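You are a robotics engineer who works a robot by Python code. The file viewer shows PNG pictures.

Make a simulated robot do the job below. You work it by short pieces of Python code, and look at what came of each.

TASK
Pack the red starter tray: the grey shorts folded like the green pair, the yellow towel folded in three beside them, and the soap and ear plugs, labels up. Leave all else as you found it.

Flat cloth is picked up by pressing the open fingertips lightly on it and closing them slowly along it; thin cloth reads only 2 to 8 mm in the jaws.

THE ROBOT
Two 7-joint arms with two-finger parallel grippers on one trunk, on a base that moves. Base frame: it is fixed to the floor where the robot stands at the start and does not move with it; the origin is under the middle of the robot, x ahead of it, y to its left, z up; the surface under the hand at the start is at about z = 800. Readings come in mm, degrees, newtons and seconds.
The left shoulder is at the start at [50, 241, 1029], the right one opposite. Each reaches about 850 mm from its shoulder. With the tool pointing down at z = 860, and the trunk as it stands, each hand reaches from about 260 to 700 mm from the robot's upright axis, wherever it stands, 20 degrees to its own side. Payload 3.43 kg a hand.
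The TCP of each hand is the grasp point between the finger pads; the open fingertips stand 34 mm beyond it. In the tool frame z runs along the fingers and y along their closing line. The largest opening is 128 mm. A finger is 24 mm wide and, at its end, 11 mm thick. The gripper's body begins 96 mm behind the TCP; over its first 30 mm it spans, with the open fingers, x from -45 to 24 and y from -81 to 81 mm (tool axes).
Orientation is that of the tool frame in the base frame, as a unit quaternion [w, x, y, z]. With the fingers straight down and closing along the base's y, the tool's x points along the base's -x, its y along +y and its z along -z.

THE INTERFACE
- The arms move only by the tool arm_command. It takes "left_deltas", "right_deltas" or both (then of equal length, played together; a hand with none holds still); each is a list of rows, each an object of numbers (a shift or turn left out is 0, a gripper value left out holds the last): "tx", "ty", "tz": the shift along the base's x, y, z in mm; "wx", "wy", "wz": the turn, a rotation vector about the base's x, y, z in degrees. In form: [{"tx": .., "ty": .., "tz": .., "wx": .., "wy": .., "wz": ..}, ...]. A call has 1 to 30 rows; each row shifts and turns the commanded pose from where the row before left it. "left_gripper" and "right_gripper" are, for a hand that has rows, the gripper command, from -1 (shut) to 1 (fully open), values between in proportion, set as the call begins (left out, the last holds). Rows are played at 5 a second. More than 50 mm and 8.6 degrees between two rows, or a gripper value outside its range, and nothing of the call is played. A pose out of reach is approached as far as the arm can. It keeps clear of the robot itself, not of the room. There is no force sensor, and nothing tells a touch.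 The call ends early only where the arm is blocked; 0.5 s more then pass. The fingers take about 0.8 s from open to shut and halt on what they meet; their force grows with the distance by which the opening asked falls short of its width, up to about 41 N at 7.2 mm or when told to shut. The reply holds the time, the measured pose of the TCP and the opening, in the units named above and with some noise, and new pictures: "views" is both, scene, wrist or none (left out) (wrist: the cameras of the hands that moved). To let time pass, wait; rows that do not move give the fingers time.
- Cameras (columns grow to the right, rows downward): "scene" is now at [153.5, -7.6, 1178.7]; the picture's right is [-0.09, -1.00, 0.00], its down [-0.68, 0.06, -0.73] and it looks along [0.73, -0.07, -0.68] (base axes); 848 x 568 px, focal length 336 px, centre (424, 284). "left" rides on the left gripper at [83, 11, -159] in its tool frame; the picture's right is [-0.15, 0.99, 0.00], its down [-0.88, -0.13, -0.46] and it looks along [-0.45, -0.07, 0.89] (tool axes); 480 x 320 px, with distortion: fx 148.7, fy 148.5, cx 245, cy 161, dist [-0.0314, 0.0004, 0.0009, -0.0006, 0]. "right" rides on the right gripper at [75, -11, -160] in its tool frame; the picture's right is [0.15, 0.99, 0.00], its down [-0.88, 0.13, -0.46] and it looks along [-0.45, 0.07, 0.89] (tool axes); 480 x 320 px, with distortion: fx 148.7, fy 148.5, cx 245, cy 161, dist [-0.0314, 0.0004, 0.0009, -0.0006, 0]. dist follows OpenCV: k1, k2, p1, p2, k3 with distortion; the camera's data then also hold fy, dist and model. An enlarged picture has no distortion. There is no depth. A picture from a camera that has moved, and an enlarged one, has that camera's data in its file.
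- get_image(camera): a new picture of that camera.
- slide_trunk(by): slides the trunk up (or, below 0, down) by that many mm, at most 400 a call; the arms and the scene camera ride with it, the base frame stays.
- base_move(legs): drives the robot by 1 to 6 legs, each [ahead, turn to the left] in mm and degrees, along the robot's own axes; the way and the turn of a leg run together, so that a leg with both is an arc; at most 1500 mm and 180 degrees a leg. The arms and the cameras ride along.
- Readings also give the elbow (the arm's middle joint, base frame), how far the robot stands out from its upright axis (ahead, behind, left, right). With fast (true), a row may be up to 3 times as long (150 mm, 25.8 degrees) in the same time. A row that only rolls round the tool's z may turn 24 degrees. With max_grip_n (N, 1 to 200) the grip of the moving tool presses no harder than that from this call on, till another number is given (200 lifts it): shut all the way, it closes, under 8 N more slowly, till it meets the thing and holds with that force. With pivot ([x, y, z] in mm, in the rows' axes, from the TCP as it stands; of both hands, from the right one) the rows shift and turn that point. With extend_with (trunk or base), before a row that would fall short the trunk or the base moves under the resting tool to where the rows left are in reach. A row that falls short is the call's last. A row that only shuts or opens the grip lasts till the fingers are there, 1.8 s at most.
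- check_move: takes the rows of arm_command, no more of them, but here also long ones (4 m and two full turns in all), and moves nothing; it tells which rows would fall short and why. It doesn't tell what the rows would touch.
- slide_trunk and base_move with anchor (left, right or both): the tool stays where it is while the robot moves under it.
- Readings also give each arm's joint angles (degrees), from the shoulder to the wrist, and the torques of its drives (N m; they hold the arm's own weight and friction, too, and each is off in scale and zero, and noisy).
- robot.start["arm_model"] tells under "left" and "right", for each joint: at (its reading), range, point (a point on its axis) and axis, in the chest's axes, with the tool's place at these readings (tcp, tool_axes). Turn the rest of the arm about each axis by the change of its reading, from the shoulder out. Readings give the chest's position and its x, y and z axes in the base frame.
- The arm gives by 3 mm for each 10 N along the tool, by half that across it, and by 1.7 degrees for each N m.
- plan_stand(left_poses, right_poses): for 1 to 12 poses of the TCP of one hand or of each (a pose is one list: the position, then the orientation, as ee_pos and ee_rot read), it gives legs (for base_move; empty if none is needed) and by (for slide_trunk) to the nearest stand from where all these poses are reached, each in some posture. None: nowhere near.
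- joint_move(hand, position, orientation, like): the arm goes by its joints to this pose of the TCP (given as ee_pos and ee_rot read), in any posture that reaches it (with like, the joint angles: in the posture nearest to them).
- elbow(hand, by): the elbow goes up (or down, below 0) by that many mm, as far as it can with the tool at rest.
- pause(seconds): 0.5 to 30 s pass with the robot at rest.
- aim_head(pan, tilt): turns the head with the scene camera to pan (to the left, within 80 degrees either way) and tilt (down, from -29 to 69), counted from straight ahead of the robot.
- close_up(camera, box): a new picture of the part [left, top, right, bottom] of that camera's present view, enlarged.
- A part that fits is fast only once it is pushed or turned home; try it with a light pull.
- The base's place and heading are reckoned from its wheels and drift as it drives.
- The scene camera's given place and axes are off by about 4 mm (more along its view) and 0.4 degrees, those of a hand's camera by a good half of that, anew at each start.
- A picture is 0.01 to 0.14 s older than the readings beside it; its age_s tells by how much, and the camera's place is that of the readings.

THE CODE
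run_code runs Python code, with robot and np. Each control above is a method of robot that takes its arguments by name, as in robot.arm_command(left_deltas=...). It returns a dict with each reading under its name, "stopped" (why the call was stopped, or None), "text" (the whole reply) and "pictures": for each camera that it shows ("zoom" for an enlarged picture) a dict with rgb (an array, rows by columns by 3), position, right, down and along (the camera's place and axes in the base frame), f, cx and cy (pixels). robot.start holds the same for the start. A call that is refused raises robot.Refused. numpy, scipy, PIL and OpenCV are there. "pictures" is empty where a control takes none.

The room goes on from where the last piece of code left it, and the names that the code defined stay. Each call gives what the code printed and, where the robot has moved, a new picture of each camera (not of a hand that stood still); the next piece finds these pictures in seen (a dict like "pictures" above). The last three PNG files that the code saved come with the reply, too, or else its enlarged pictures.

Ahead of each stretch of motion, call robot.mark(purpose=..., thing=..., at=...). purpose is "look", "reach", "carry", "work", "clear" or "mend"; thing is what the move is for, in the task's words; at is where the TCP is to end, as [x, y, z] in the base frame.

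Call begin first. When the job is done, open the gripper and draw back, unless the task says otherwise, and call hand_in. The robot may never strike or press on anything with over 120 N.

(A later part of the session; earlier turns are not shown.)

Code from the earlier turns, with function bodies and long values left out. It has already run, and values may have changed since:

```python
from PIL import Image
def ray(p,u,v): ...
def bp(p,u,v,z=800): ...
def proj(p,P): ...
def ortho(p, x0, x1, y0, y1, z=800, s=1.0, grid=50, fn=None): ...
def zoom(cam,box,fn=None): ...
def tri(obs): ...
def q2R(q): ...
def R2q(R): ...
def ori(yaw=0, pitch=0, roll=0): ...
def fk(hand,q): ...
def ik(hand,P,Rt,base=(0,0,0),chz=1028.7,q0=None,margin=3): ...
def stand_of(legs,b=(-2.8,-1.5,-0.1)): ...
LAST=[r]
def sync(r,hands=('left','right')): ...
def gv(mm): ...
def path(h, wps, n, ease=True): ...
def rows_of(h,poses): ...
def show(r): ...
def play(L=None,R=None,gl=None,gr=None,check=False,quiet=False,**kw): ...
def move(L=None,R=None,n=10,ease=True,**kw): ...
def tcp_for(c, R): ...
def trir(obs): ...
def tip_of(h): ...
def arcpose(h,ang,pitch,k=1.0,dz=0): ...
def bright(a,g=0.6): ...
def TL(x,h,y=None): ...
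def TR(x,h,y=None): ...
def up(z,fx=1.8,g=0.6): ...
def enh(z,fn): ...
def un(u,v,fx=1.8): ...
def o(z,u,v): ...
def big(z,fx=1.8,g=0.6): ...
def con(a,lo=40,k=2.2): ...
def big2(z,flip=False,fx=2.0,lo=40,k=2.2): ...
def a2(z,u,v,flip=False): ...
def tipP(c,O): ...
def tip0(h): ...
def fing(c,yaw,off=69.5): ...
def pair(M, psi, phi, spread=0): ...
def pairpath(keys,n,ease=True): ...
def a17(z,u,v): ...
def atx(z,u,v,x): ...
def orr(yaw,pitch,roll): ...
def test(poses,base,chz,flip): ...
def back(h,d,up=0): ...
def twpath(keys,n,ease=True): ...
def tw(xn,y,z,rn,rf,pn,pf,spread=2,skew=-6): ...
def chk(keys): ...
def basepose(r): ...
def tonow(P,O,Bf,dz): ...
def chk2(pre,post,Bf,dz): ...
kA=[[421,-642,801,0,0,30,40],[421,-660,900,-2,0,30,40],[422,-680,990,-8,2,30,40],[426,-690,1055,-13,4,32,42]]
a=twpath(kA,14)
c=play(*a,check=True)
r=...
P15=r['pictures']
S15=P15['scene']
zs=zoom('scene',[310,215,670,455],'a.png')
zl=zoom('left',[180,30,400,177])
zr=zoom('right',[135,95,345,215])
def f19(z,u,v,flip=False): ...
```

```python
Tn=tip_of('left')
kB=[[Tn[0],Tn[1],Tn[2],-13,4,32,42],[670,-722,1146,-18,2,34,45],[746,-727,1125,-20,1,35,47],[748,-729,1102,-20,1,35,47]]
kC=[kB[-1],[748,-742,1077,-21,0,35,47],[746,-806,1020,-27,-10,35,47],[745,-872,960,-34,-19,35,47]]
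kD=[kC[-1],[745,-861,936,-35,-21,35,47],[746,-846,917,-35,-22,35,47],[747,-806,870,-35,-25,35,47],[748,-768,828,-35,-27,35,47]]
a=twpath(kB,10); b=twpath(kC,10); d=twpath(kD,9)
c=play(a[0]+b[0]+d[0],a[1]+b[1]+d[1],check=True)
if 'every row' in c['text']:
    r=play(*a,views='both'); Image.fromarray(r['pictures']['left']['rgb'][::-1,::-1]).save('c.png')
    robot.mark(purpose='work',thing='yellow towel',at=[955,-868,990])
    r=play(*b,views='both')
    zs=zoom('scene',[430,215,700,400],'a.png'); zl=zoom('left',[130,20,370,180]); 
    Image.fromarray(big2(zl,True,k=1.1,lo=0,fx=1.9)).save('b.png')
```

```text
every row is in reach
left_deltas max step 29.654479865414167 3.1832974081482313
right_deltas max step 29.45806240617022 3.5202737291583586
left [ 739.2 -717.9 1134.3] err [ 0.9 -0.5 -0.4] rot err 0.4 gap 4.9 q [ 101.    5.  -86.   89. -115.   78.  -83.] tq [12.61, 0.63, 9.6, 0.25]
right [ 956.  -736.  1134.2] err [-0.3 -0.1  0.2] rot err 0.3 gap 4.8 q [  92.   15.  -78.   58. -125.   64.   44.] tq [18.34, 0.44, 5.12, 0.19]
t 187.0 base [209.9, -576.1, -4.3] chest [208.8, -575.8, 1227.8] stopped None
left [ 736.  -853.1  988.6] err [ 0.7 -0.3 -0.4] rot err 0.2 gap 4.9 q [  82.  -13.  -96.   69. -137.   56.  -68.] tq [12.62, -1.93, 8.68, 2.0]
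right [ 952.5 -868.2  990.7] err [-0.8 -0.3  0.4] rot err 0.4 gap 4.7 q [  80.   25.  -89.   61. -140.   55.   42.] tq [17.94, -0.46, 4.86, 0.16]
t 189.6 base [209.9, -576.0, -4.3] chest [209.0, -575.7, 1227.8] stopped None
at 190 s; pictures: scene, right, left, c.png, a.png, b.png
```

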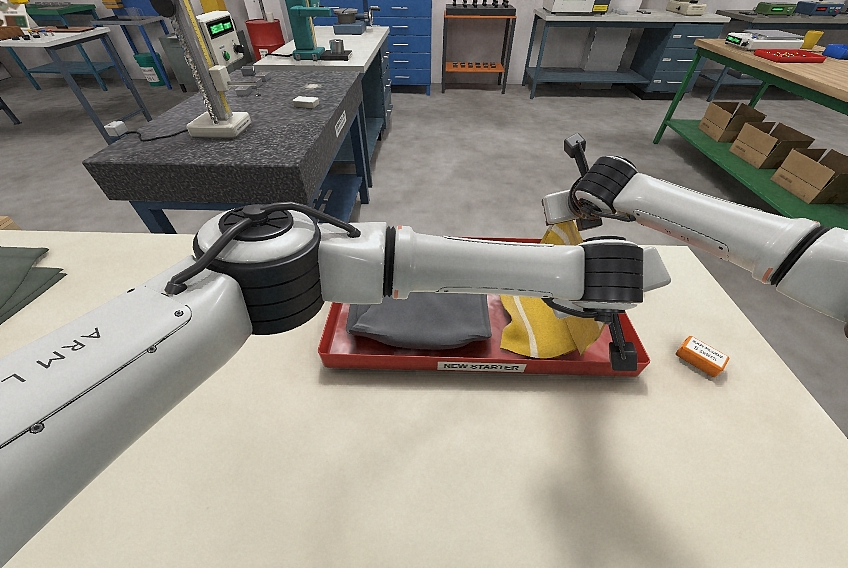

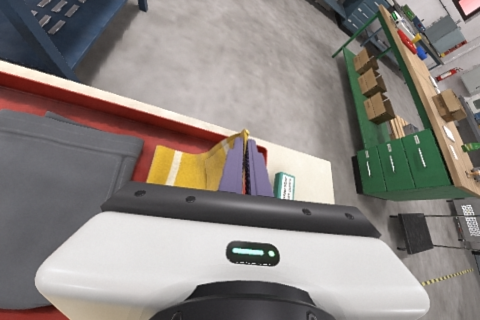

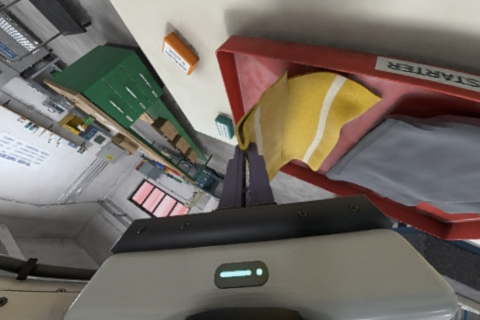

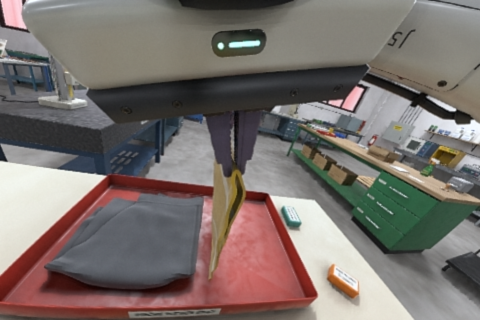

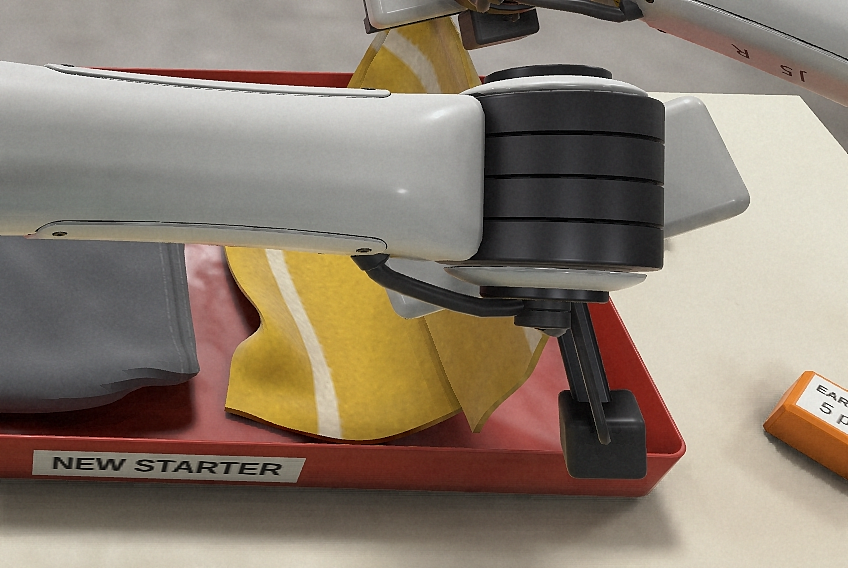

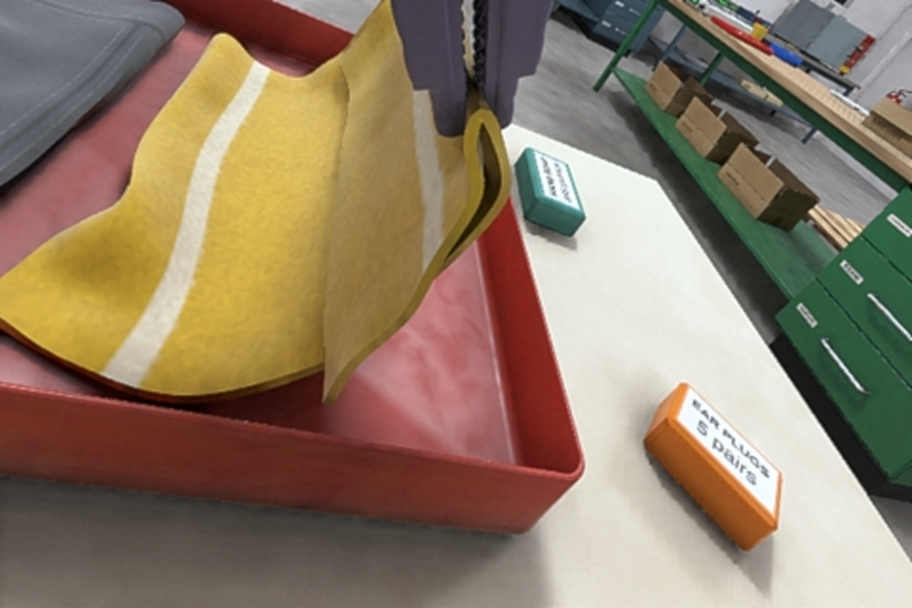

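```python
robot.mark(purpose='work',thing='yellow towel',at=[955,-762,858])
kD=[kC[-1],[745,-858,942,-35,-21,35,47],[746,-843,918,-35,-22,35,47],[747,-812,880,-35,-24,35,47]]
d=twpath(kD,7)
r=play(*d,views='both')
zl=zoom('left',[130,20,400,200]); Image.fromarray(big2(zl,True,k=1.1,lo=0,fx=1.9)).save('b.png')
zs=zoom('scene',[430,215,700,400],'a.png')
```

```text
left [ 737.5 -792.3  908.8] err [0.2 0.  0.2] rot err 0.5 gap 4.9 q [  74.   -2. -101.   78. -149.   51.  -61.] tq [12.2, -2.32, 8.57, 3.68]
right [ 954.7 -804.7  909.8] err [-0.6  0.6  0.5] rot err 0.3 gap 4.7 q [  74.   11.  -95.   48. -150.   53.   51.] tq [18.12, -0.37, 3.85, 0.4]
t 191.7 base [209.9, -576.0, -4.3] chest [208.9, -575.6, 1227.0] stopped None
at 192 s; pictures: scene, right, left, b.png, a.png
```

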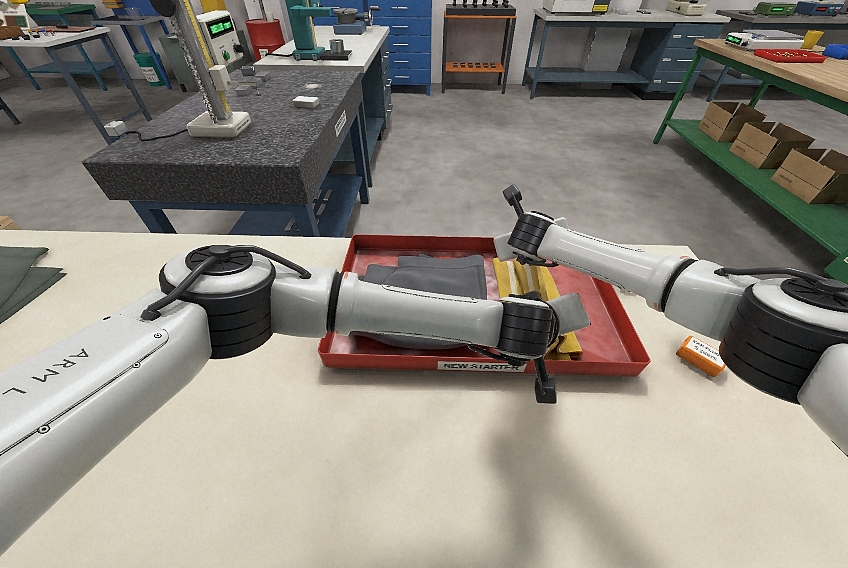

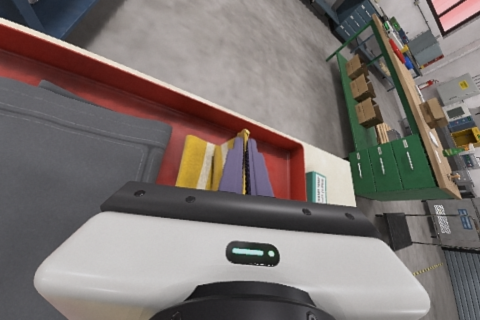

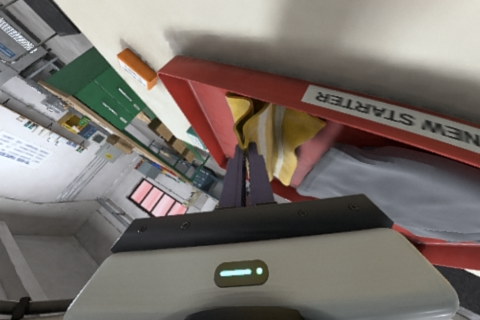

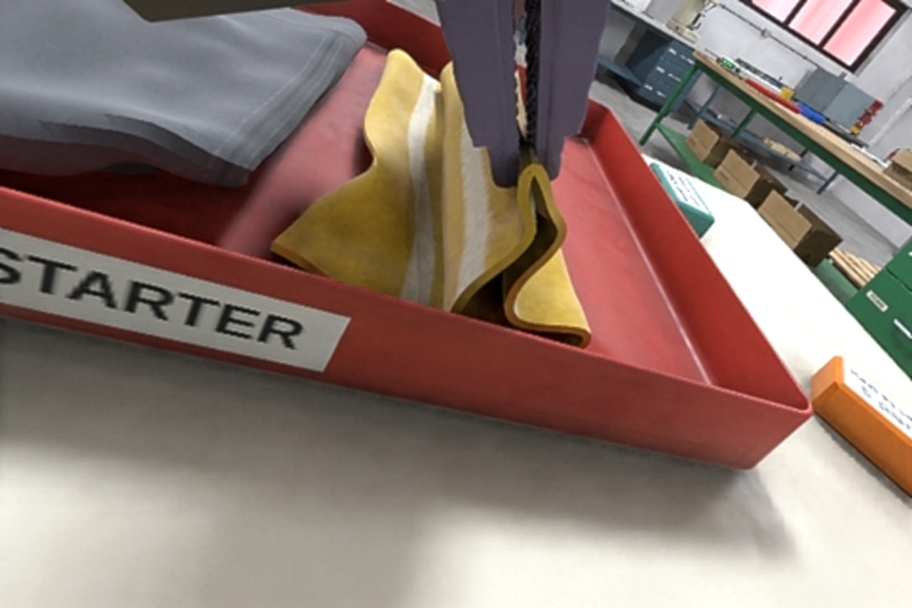

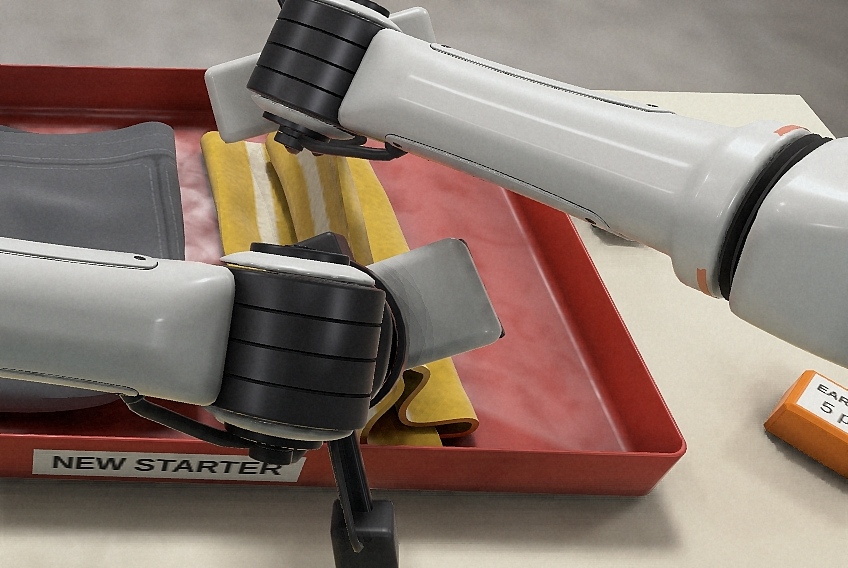

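```python
z1=zoom('scene',[480,245,555,295],'a.png')
zr=zoom('right',[160,120,250,190]); zl=zoom('left',[255,100,345,195])
Image.fromarray(np.vstack([big2(zr,k=1.2,lo=0,fx=1.7),big2(zl,True,k=1.2,lo=0,fx=1.7)])).save('b.png')
print([bp(zs,u,v,810) for u,v in [(203,140),(256,145),(220,240),(272,240)]])
```

```text
[array([1009.3, -749. ,  810. ]), array([1003.5, -792. ,  810. ]), array([ 895. , -746.5,  810. ]), array([ 895.4, -785.6,  810. ])]
at 192 s; pictures: a.png, b.png
```

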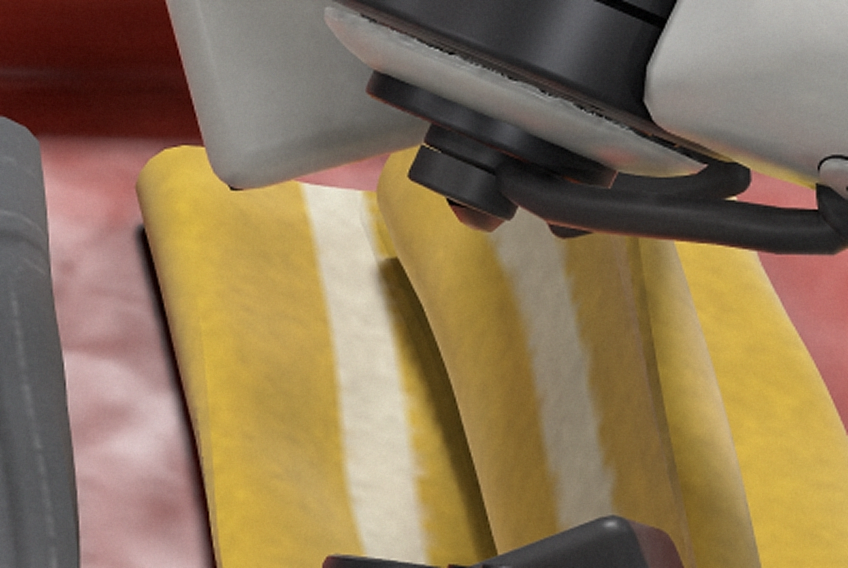

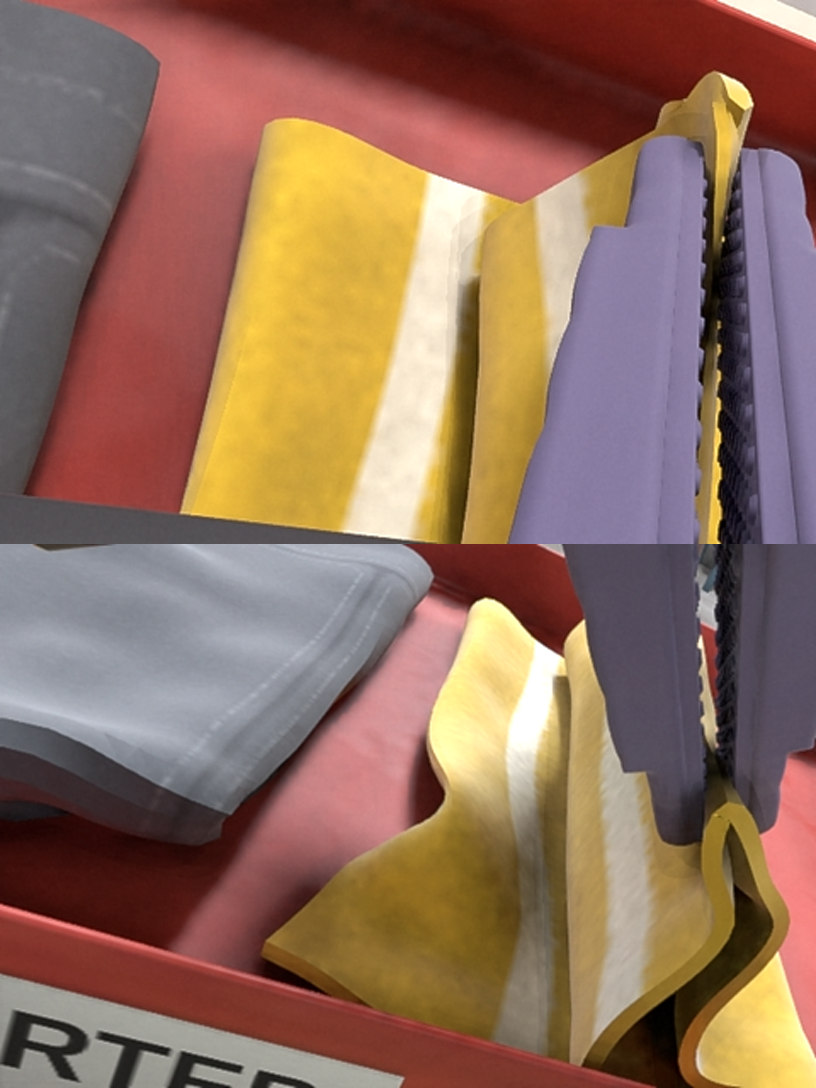

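```python
robot.mark(purpose='mend',thing='yellow towel',at=[956,-750,1165])
kE=[kD[-1],[746,-826,935,-33,-19,35,47],[747,-795,1015,-27,-9,35,47],[748,-765,1075,-22,-1,35,47],[748,-750,1135,-20,1,35,47]]
a=twpath(kE,13); c=play(*a,check=True)
if 'every row' in c['text']:
    r=play(*a,views='both')
    zl=zoom('left',[200,20,330,170]); Image.fromarray(big2(zl,True,k=1.1,lo=0,fx=1.9)).save('b.png')
    zs=zoom('scene',[430,215,640,380],'a.png')
```

```text
every row is in reach
left_deltas max step 27.435104327848865 2.181752815876735
right_deltas max step 26.97462173652006 3.661023983307432
left [ 738.6 -738.5 1167.5] err [ 0.3 -0.1 -0.2] rot err 0.3 gap 4.8 q [ 104.    1.  -84.   84. -112.   78.  -86.] tq [13.65, 0.95, 8.86, 0.51]
right [ 955.5 -756.3 1168.1] err [-0.8  0.6  1.1] rot err 0.2 gap 4.7 q [  94.   17.  -76.   57. -123.   66.   40.] tq [18.57, 0.32, 5.02, 0.29]
t 194.9 base [209.9, -576.1, -4.3] chest [208.9, -575.8, 1226.9] stopped None
at 196 s; pictures: scene, right, left, b.png, a.png
```

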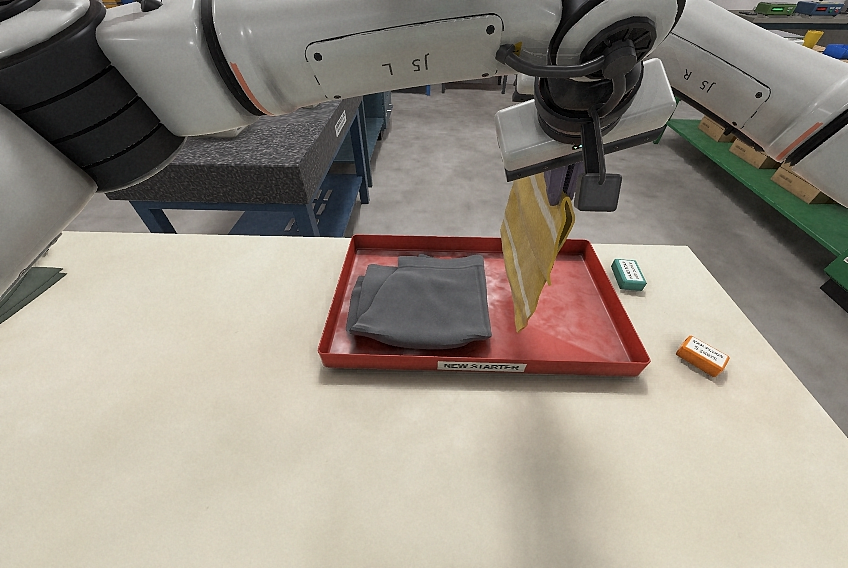

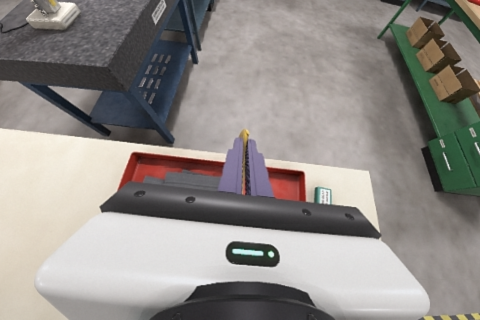

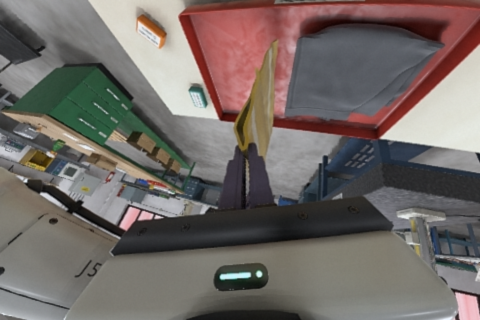

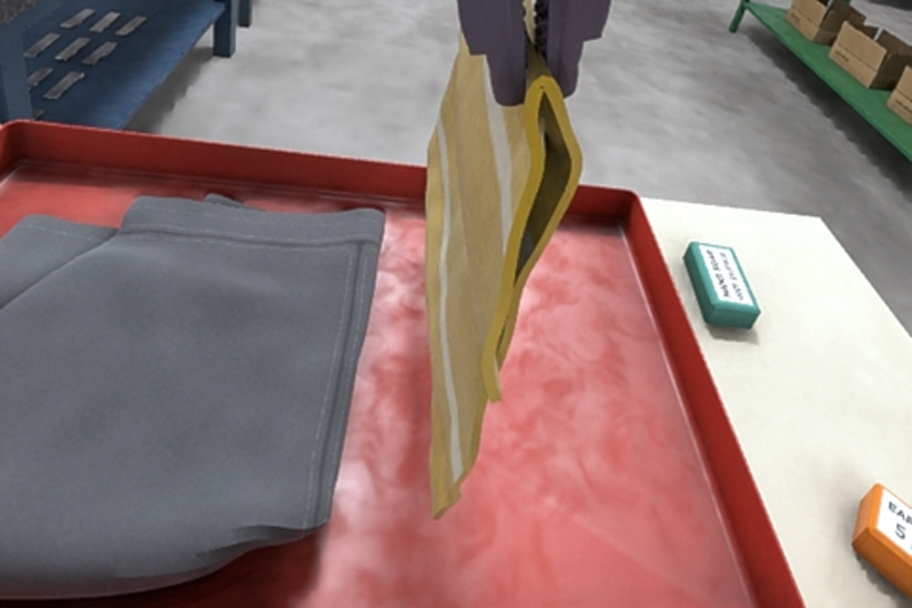

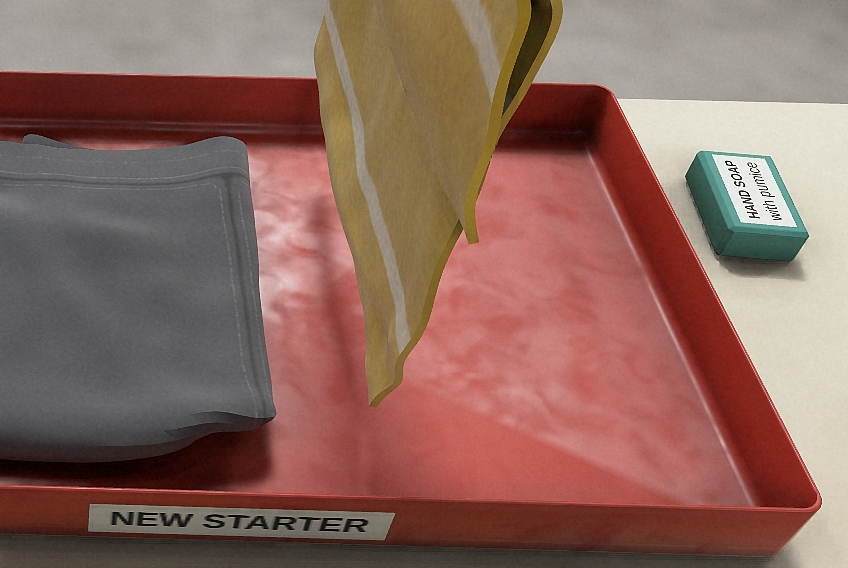

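```python
def onplane(z,u,v,off=0):
    d=ray(z,u,v); o=z['position']; n=np.array([6/225,1,0]); p0=np.array([748,-750+off,0])
    return o+d*((p0-o)@n)/(d@n)
for nm,pts in (('outline',[(327,5),(316,45),(322,110),(333,170),(354,250),(366,330),(372,403)]),('stripe',[(330,8),(358,120),(367,180),(395,265),(405,345)])):
    print(nm,[onplane(zs,u,v) for u,v in pts])
print('near corner',trir([(zs,373,406),f19(zl,437,518,True)]))
print('near stripe',trir([(zs,404,352),f19(zl,457,480,True)]))
print('short corner',trir([(zs,473,243),f19(zl,493,401,True)]))
print('far outline',trir([(zs,316,45),f19(zl,428,155,True)]))
print('far stripe',trir([(zs,327,2),f19(zl,440,118,True)]))
z1=zoom('scene',[485,150,580,340]); Image.fromarray(z1['rgb']).save('a.png')
```

```text
outline [array([ 993.8, -756.6,  952.9]), array([1001.1, -756.7,  916.4]), array([ 951.1, -755.4,  901. ]), array([ 896.2, -754. ,  897.8]), array([ 820.2, -751.9,  904.9]), array([ 767.8, -750.5,  896.7]), array([ 730. , -749.5,  882.1])]
stripe [array([ 984.7, -756.3,  956.7]), array([ 871.5, -753.3,  957.7]), array([ 829.9, -752.2,  949.7]), array([ 756.3, -750.2,  959.7]), array([ 715.1, -749.1,  947.7])]
near corner (array([ 750.9, -761.7,  850.5]), [[2.2, 1.2], [1.0, 0.7]])
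near stripe (array([ 738.8, -761.6,  913.4]), [[0.7, 0.5], [0.4, 0.2]])
short corner (array([ 708. , -756. , 1026.2]), [[-7.2, -3.2], [-3.7, -2.7]])
far outline (array([ 908.1, -731.7,  981.4]), [[0.7, 2.3], [0.2, 1.0]])
far stripe (array([ 924.6, -736.9, 1000.8]), [[-0.0, 0.3], [-0.0, 0.1]])
at 197 s; pictures: a.png
```

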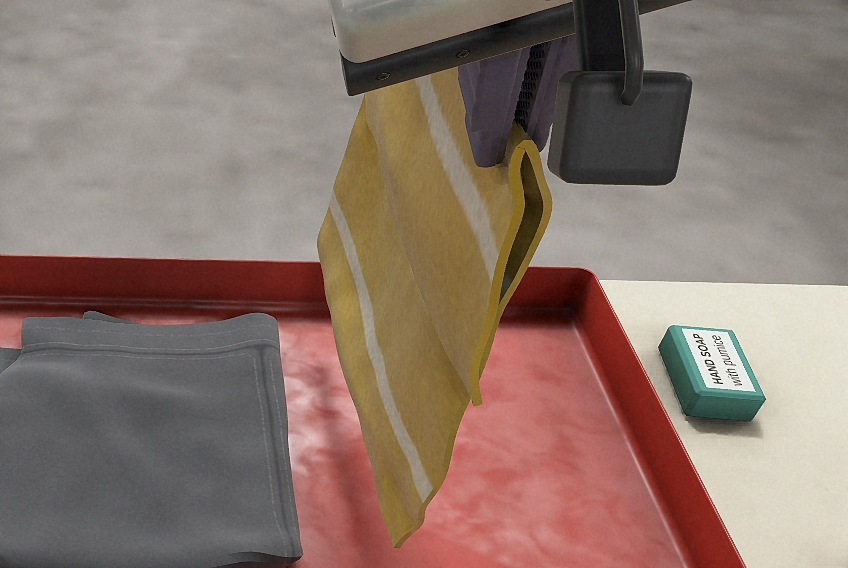

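```python
kF=[kE[-1],[748,-690,1136,-14,3,35,47],[748,-620,1128,-8,6,35,47]]
kG=[kF[-1],[748,-622,1110,-8,6,35,47],[748,-650,1094,-11,5,35,47],[748,-692,1082,-16,3,35,47],[748,-738,1072,-20,0,35,47],[747,-765,1054,-23,-4,35,47],[746,-800,1023,-27,-9,35,47]]
a=twpath(kF,8); b=twpath(kG,14)
c=play(a[0]+b[0],a[1]+b[1],check=True)
if 'every row' in c['text']:
    r=play(a[0]+[a[0][-1]]*2+b[0],a[1]+[a[1][-1]]*2+b[1],views='both')
    zl=zoom('left',[190,20,370,170]); Image.fromarray(big2(zl,True,k=1.1,lo=0,fx=1.9)).save('b.png')
    zs=zoom('scene',[430,215,640,380],'a.png')
```

```text
every row is in reach
left_deltas max step 19.47555919603805 2.2729204500034488
right_deltas max step 20.15933587930764 2.4198574536923854
left [ 736.9 -784.7 1053.6] err [ 0.6 -0.2 -0.5] rot err 0.4 gap 4.8 q [  91.   -3.  -91.   83. -127.   67.  -74.] tq [12.91, -0.13, 9.52, 2.19]
right [ 953.8 -801.7 1055.2] err [-0.5 -0.4  0.6] rot err 0.1 gap 4.7 q [  87.   22.  -86.   62. -131.   59.   44.] tq [17.65, -0.31, 5.16, -0.15]
t 202.1 base [209.9, -576.0, -4.3] chest [208.9, -575.6, 1225.6] stopped None
at 203 s; pictures: scene, right, left, b.png, a.png
```

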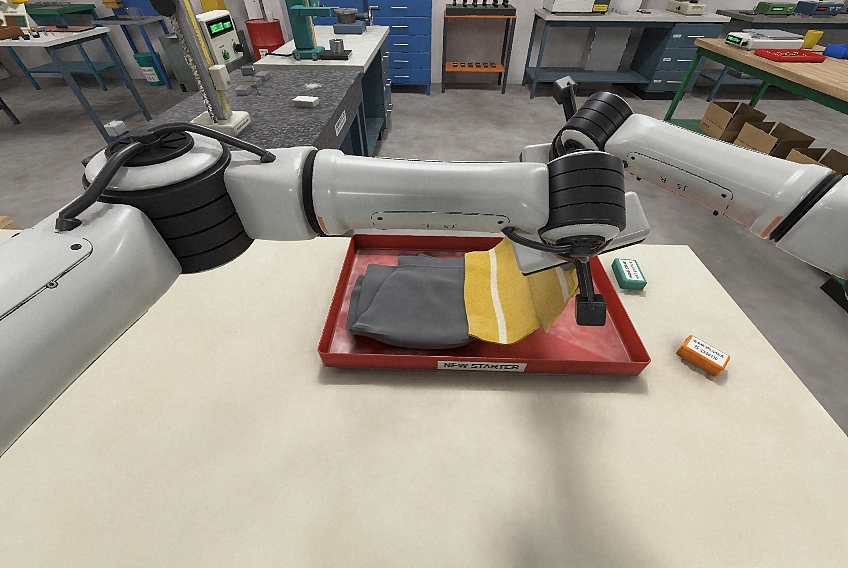

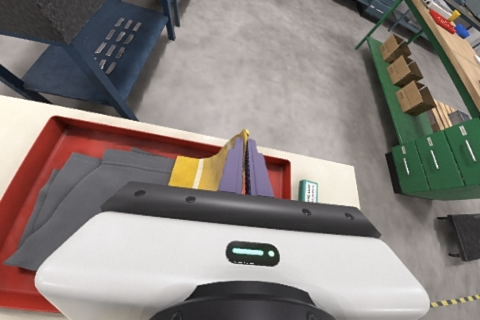

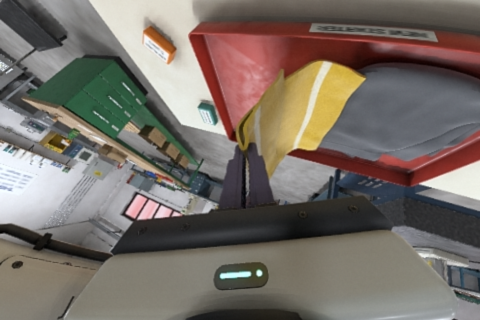

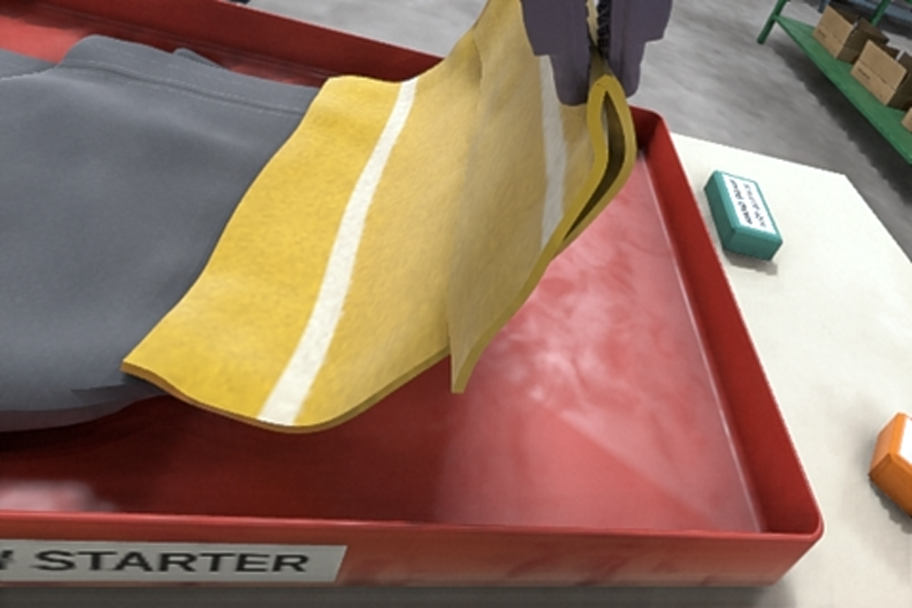

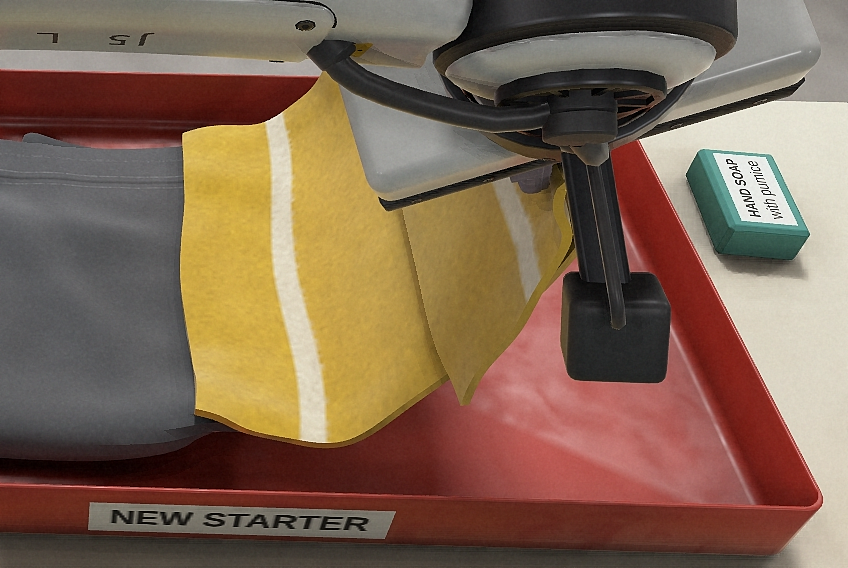

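```python
print('edge',[bp(zs,u,v,830) for u,v in [(183,133),(181,270),(195,413)]])
kH=[kG[-1],[747,-806,1045,-26,-8,35,47],[747,-808,1064,-26,-8,35,47]]
a=twpath(kH,6); c=play(*a,check=True)
if 'every row' in c['text']:
    r=play(*a,views='both')
    zl=zoom('left',[190,20,370,170]); Image.fromarray(big2(zl,True,k=1.1,lo=0,fx=1.9)).save('b.png')
    zs=zoom('scene',[430,215,640,380],'a.png')
```

```text
edge [array([1010.4, -675.8,  830. ]), array([ 873. , -664.2,  830. ]), array([ 759.8, -663.8,  830. ])]
every row is in reach
left_deltas max step 8.798833433010545 0.40905725556237577
right_deltas max step 8.751815228409535 0.4090572555623729
left [ 737.8 -793.2 1095.8] err [ 0.5 -0.1  0.4] rot err 0.2 gap 4.8 q [  96.   -5.  -88.   80. -122.   70.  -78.] tq [12.92, 0.29, 9.34, 1.59]
right [ 954.6 -809.8 1096.5] err [-0.7  0.1  0.8] rot err 0.1 gap 4.7 q [  90.   23.  -84.   62. -128.   62.   40.] tq [17.83, -0.89, 5.56, -0.18]
t 204.5 base [209.9, -576.1, -4.3] chest [208.8, -575.7, 1225.5] stopped None
at 205 s; pictures: scene, right, left, b.png, a.png
```

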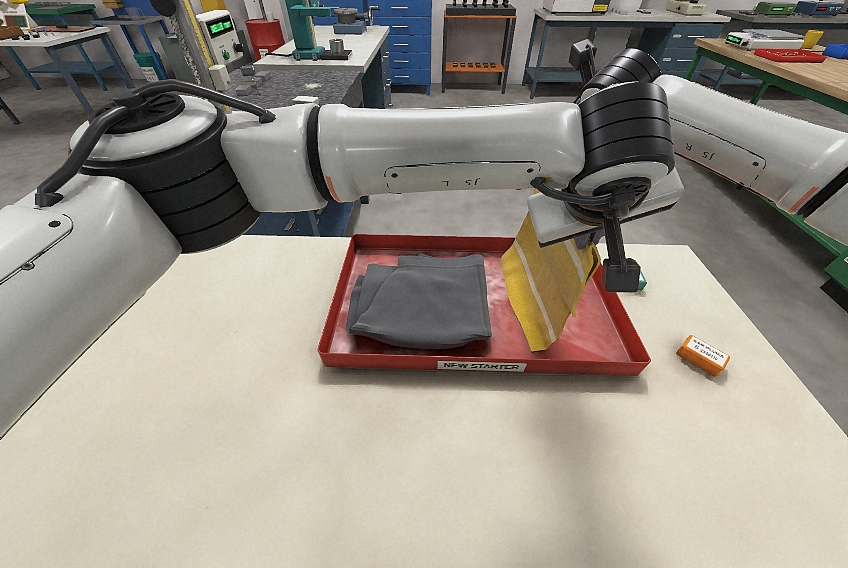

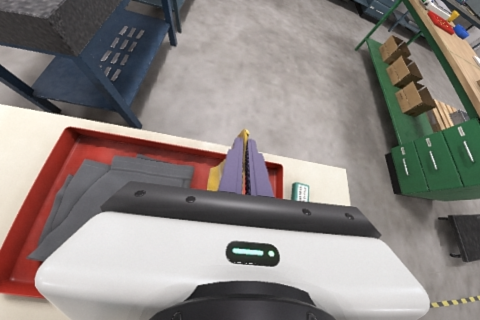

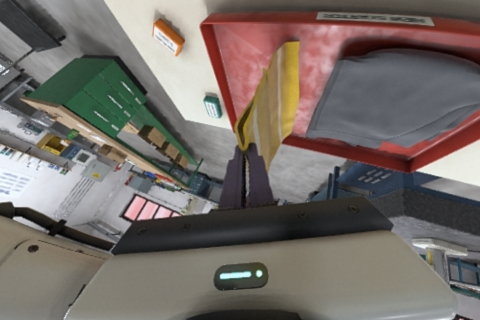

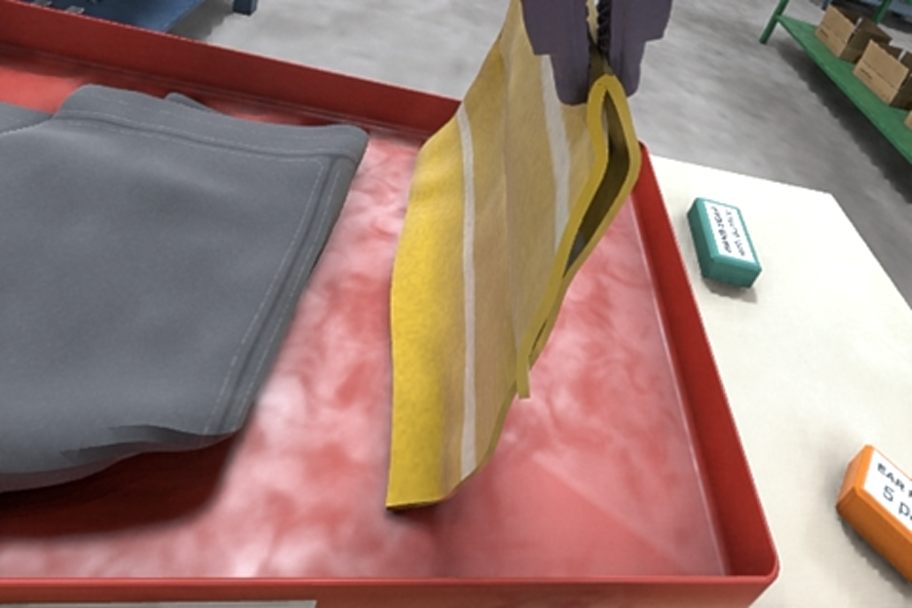

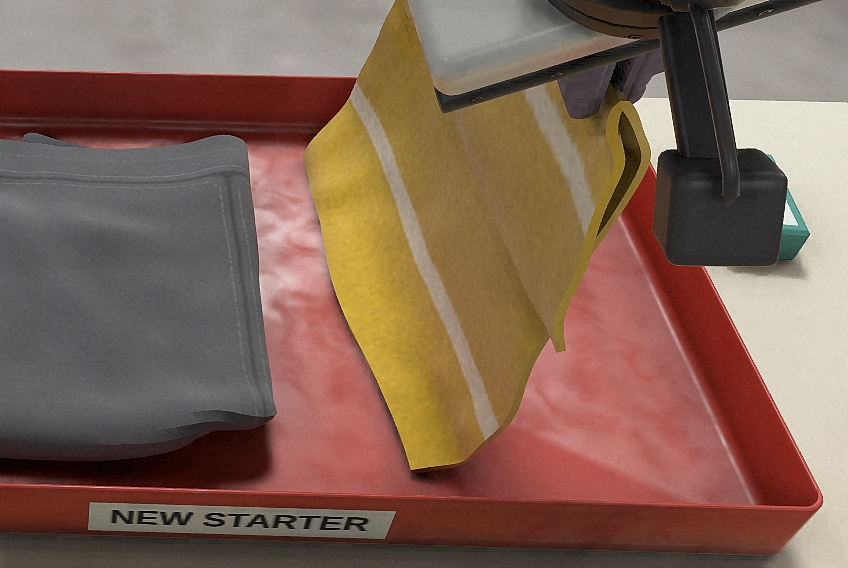

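```python
print('edge',[bp(zs,u,v,807) for u,v in [(305,155),(335,290),(412,470)]])
kI=[kH[-1],[747,-798,1083,-25,-6,35,47],[748,-772,1087,-22,-2,35,47],[748,-752,1084,-20,0,35,47]]
a=twpath(kI,7)
r=play(*a,views='scene',quiet=True)
z1=zoom('scene',[430,215,640,380],'c.png')
robot.mark(purpose='work',thing='yellow towel',at=[953,-868,990])
kJ=[kI[-1],[748,-754,1074,-20,0,35,47],[748,-765,1058,-23,-3,35,47],[746,-812,1013,-28,-11,35,47],[745,-870,958,-34,-19,35,47]]
b=twpath(kJ,11); c=play(*b,check=True)
if 'every row' in c['text']:
    r=play(*b,views='both')
    zl=zoom('left',[190,20,400,190]); Image.fromarray(big2(zl,True,k=1.1,lo=0,fx=1.9)).save('b.png')
    zr=zoom('right',[120,110,300,230]); Image.fromarray(big2(zr,k=1.1,lo=0,fx=1.9)).save('a.png')
```

```text
edge [array([1013.4, -768.6,  807. ]), array([ 877.7, -768.1,  807. ]), array([ 737.9, -788.9,  807. ])]
every row is in reach
left_deltas max step 20.16007055072656 2.0949553546488953
right_deltas max step 19.689420714206317 2.5168412828980036
left [ 736.  -851.2  986.4] err [ 0.7 -0.4 -0.6] rot err 0.3 gap 4.8 q [  82.  -12.  -96.   70. -137.   56.  -68.] tq [12.56, -1.15, 8.75, 2.87]
right [ 952.7 -866.1  988.8] err [-0.6 -0.2  0.5] rot err 0.4 gap 4.7 q [  81.   25.  -90.   61. -140.   54.   43.] tq [17.83, -0.05, 5.1, -0.07]
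t 210.1 base [209.9, -576.1, -4.3] chest [208.9, -575.6, 1225.6] stopped None
at 211 s; pictures: scene, right, left, c.png, b.png, a.png
```

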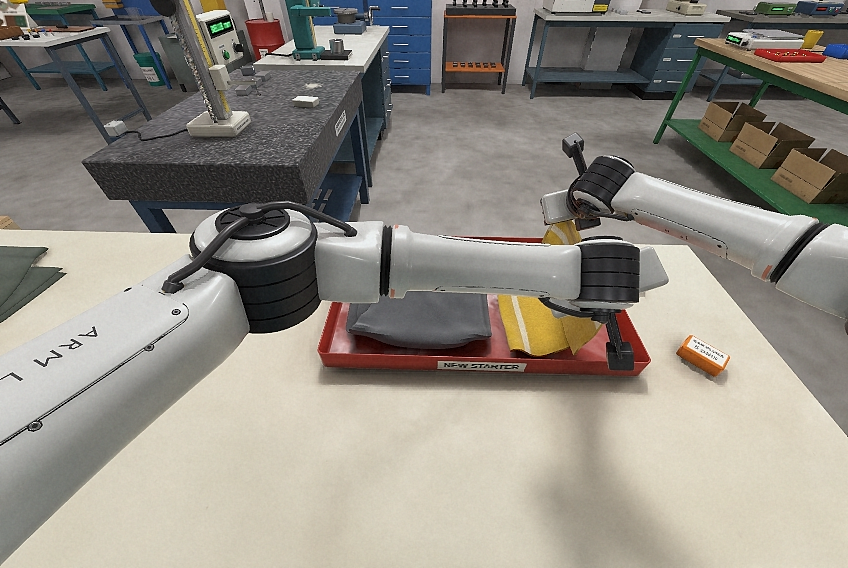

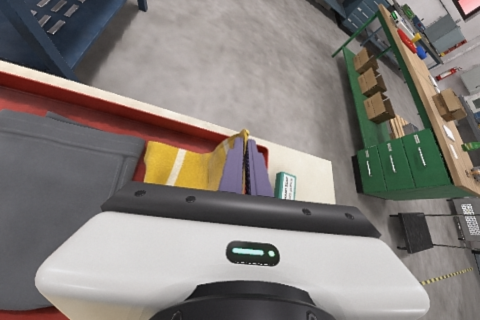

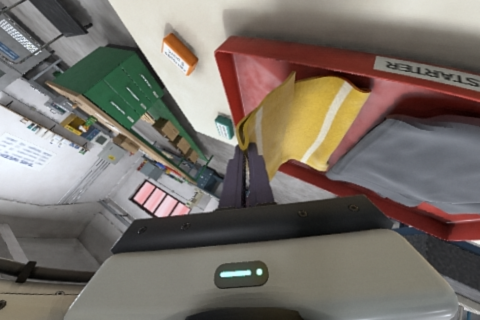

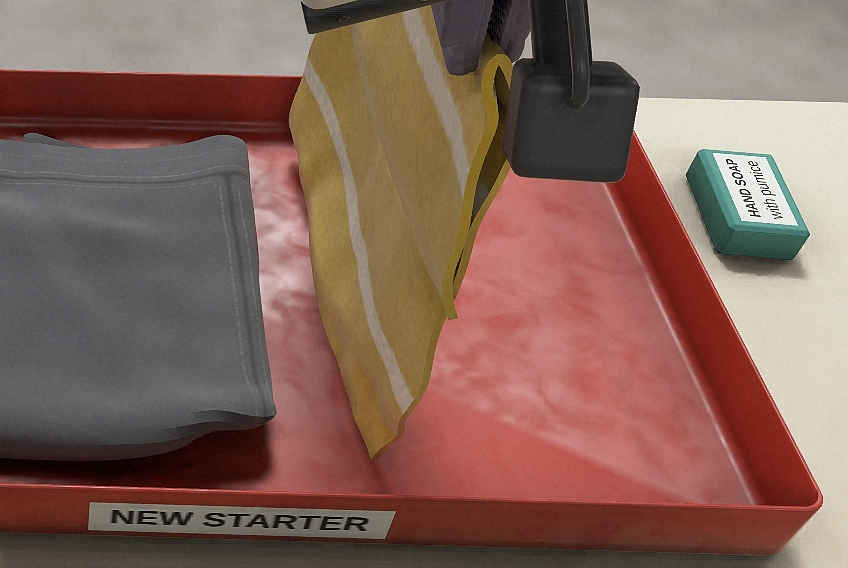

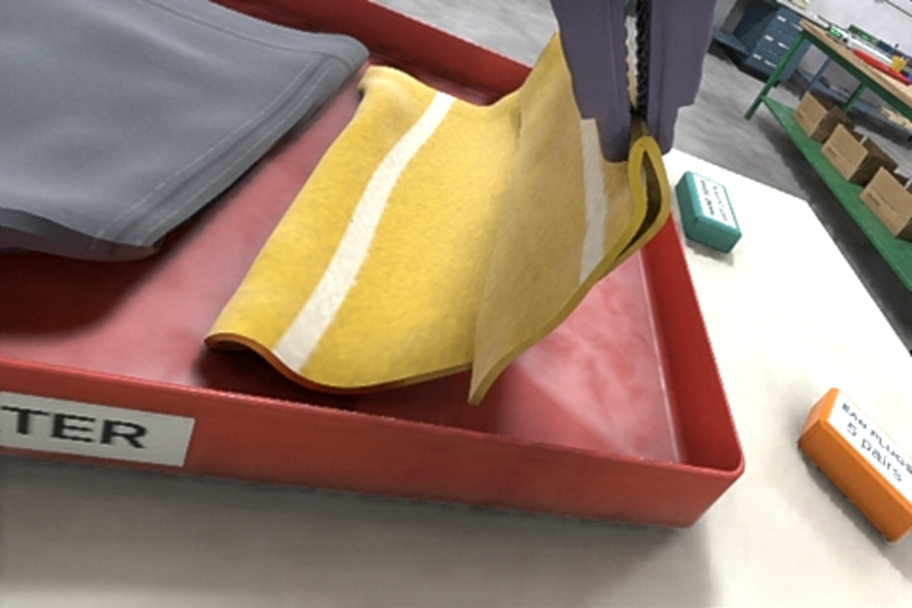

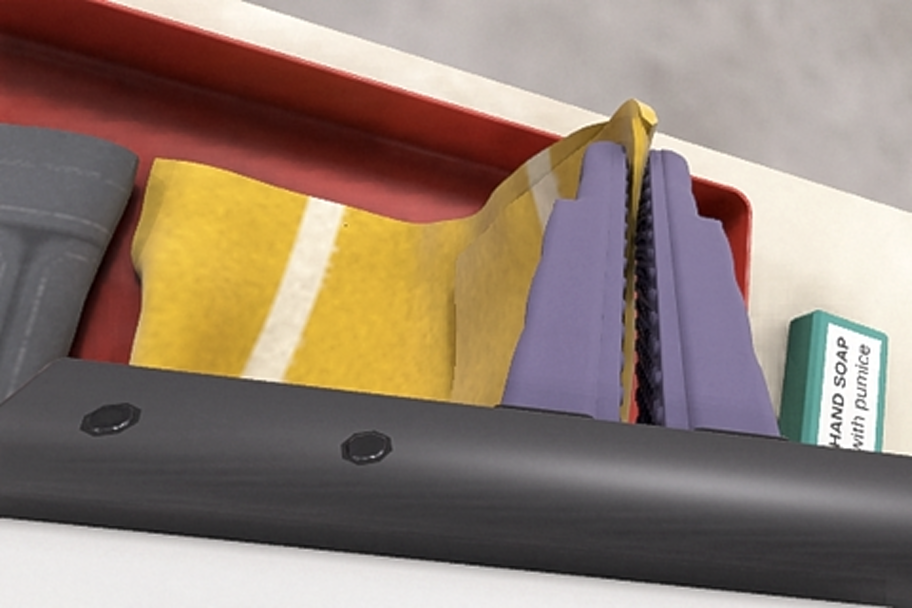

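```python
robot.mark(purpose='mend',thing='yellow towel',at=[953,-868,1030])
kK=[kJ[-1],[745,-870,1002,-33,-18,35,47]]
b=twpath(kK,4); c=play(*b,check=True)
if 'every row' in c['text']:
    r=play(*b,views='both')
    zl=zoom('left',[190,20,400,190]); Image.fromarray(big2(zl,True,k=1.1,lo=0,fx=1.9)).save('b.png')
    zs=zoom('scene',[460,260,640,380],'a.png')
```

```text
every row is in reach
left_deltas max step 13.379042586271757 0.3017766952966414
right_deltas max step 13.331402557101445 0.3017766952966395
left [ 735.5 -851.7 1031.7] err [ 0.2 -0.4  0.4] rot err 0.3 gap 4.8 q [  87.  -13.  -93.   70. -132.   60.  -71.] tq [12.79, -1.36, 8.92, 2.08]
right [ 952.6 -866.2 1033.5] err [-0.7  0.2  1. ] rot err 0.4 gap 4.7 q [  85.   26.  -88.   63. -136.   58.   39.] tq [18.26, -0.07, 5.37, 0.14]
t 211.8 base [209.9, -576.0, -4.3] chest [208.8, -575.8, 1225.5] stopped None
at 213 s; pictures: scene, right, left, b.png, a.png
```

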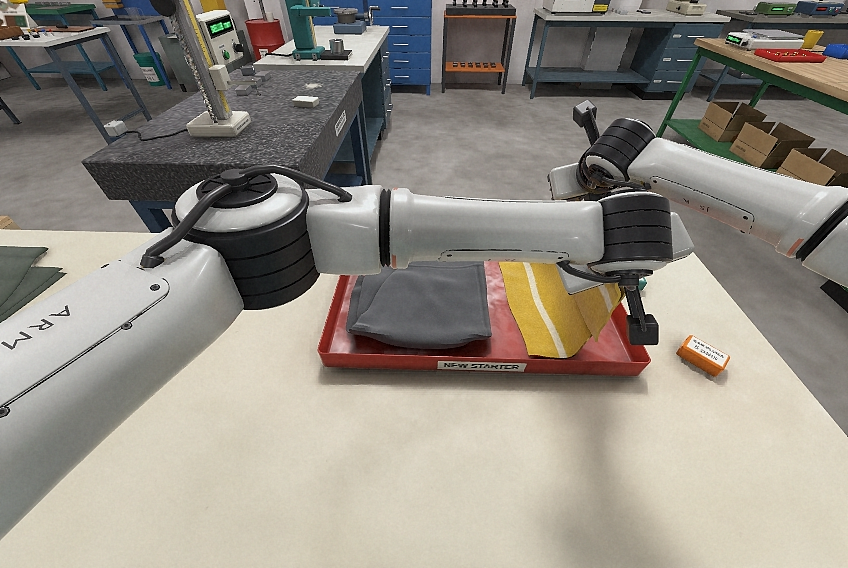

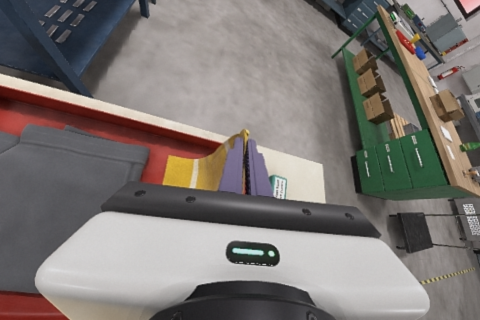

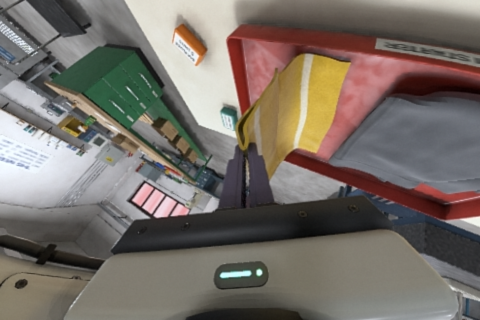

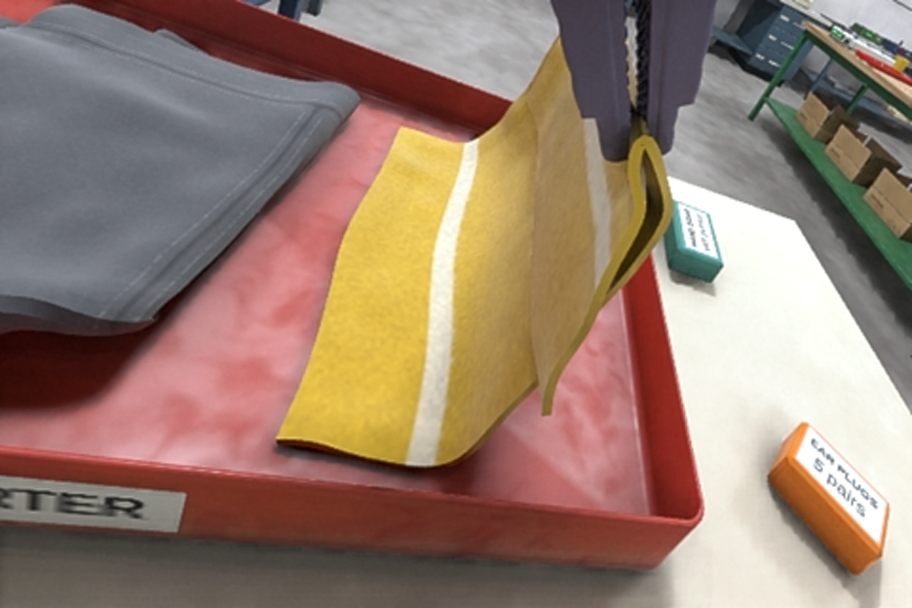

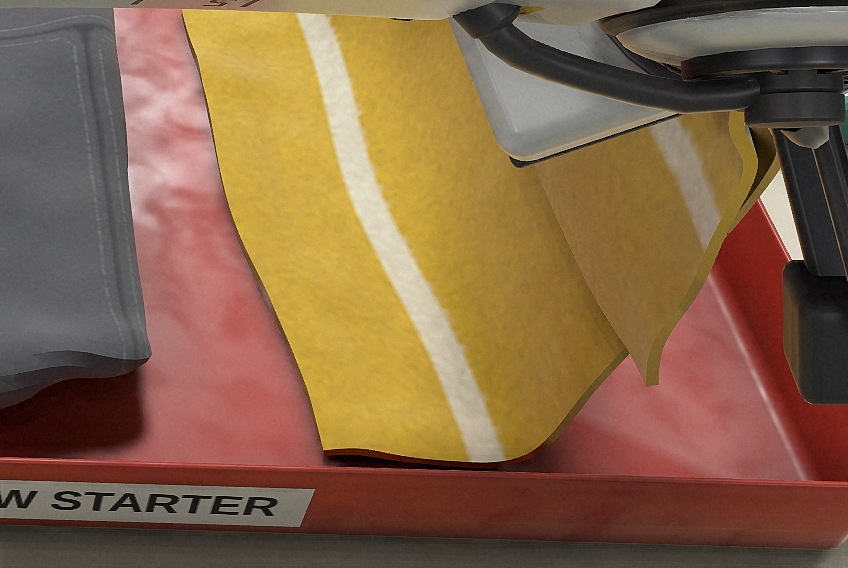

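```python
print('edge',[bp(zs,u,v,808) for u,v in [(325,450),(285,330),(230,210),(184,12)]])
print('left cam',[bp(*f19(zl,u,v,True),808) for u,v in [(278,438),(340,245),(401,128)]])
zr=zoom('right',[140,120,300,226]); Image.fromarray(big2(zr,k=1.1,lo=0,fx=1.9)).save('a.png')
print('stripe',[bp(zs,u,v,808) for u,v in [(485,458),(370,200),(315,15)]])
```

```text
edge [array([ 728.6, -781.8,  808. ]), array([ 790.6, -777. ,  808. ]), array([ 861.4, -764.5,  808. ]), array([1003.6, -763.6,  808. ])]
left cam [array([ 731.4, -774.9,  808. ]), array([ 851.2, -758.4,  808. ]), array([1003.7, -756.4,  808. ])]
stripe [array([ 725.4, -847.2,  808. ]), array([ 868.5, -832.6,  808. ]), array([1001.9, -833.7,  808. ])]
at 213 s; pictures: a.png
```

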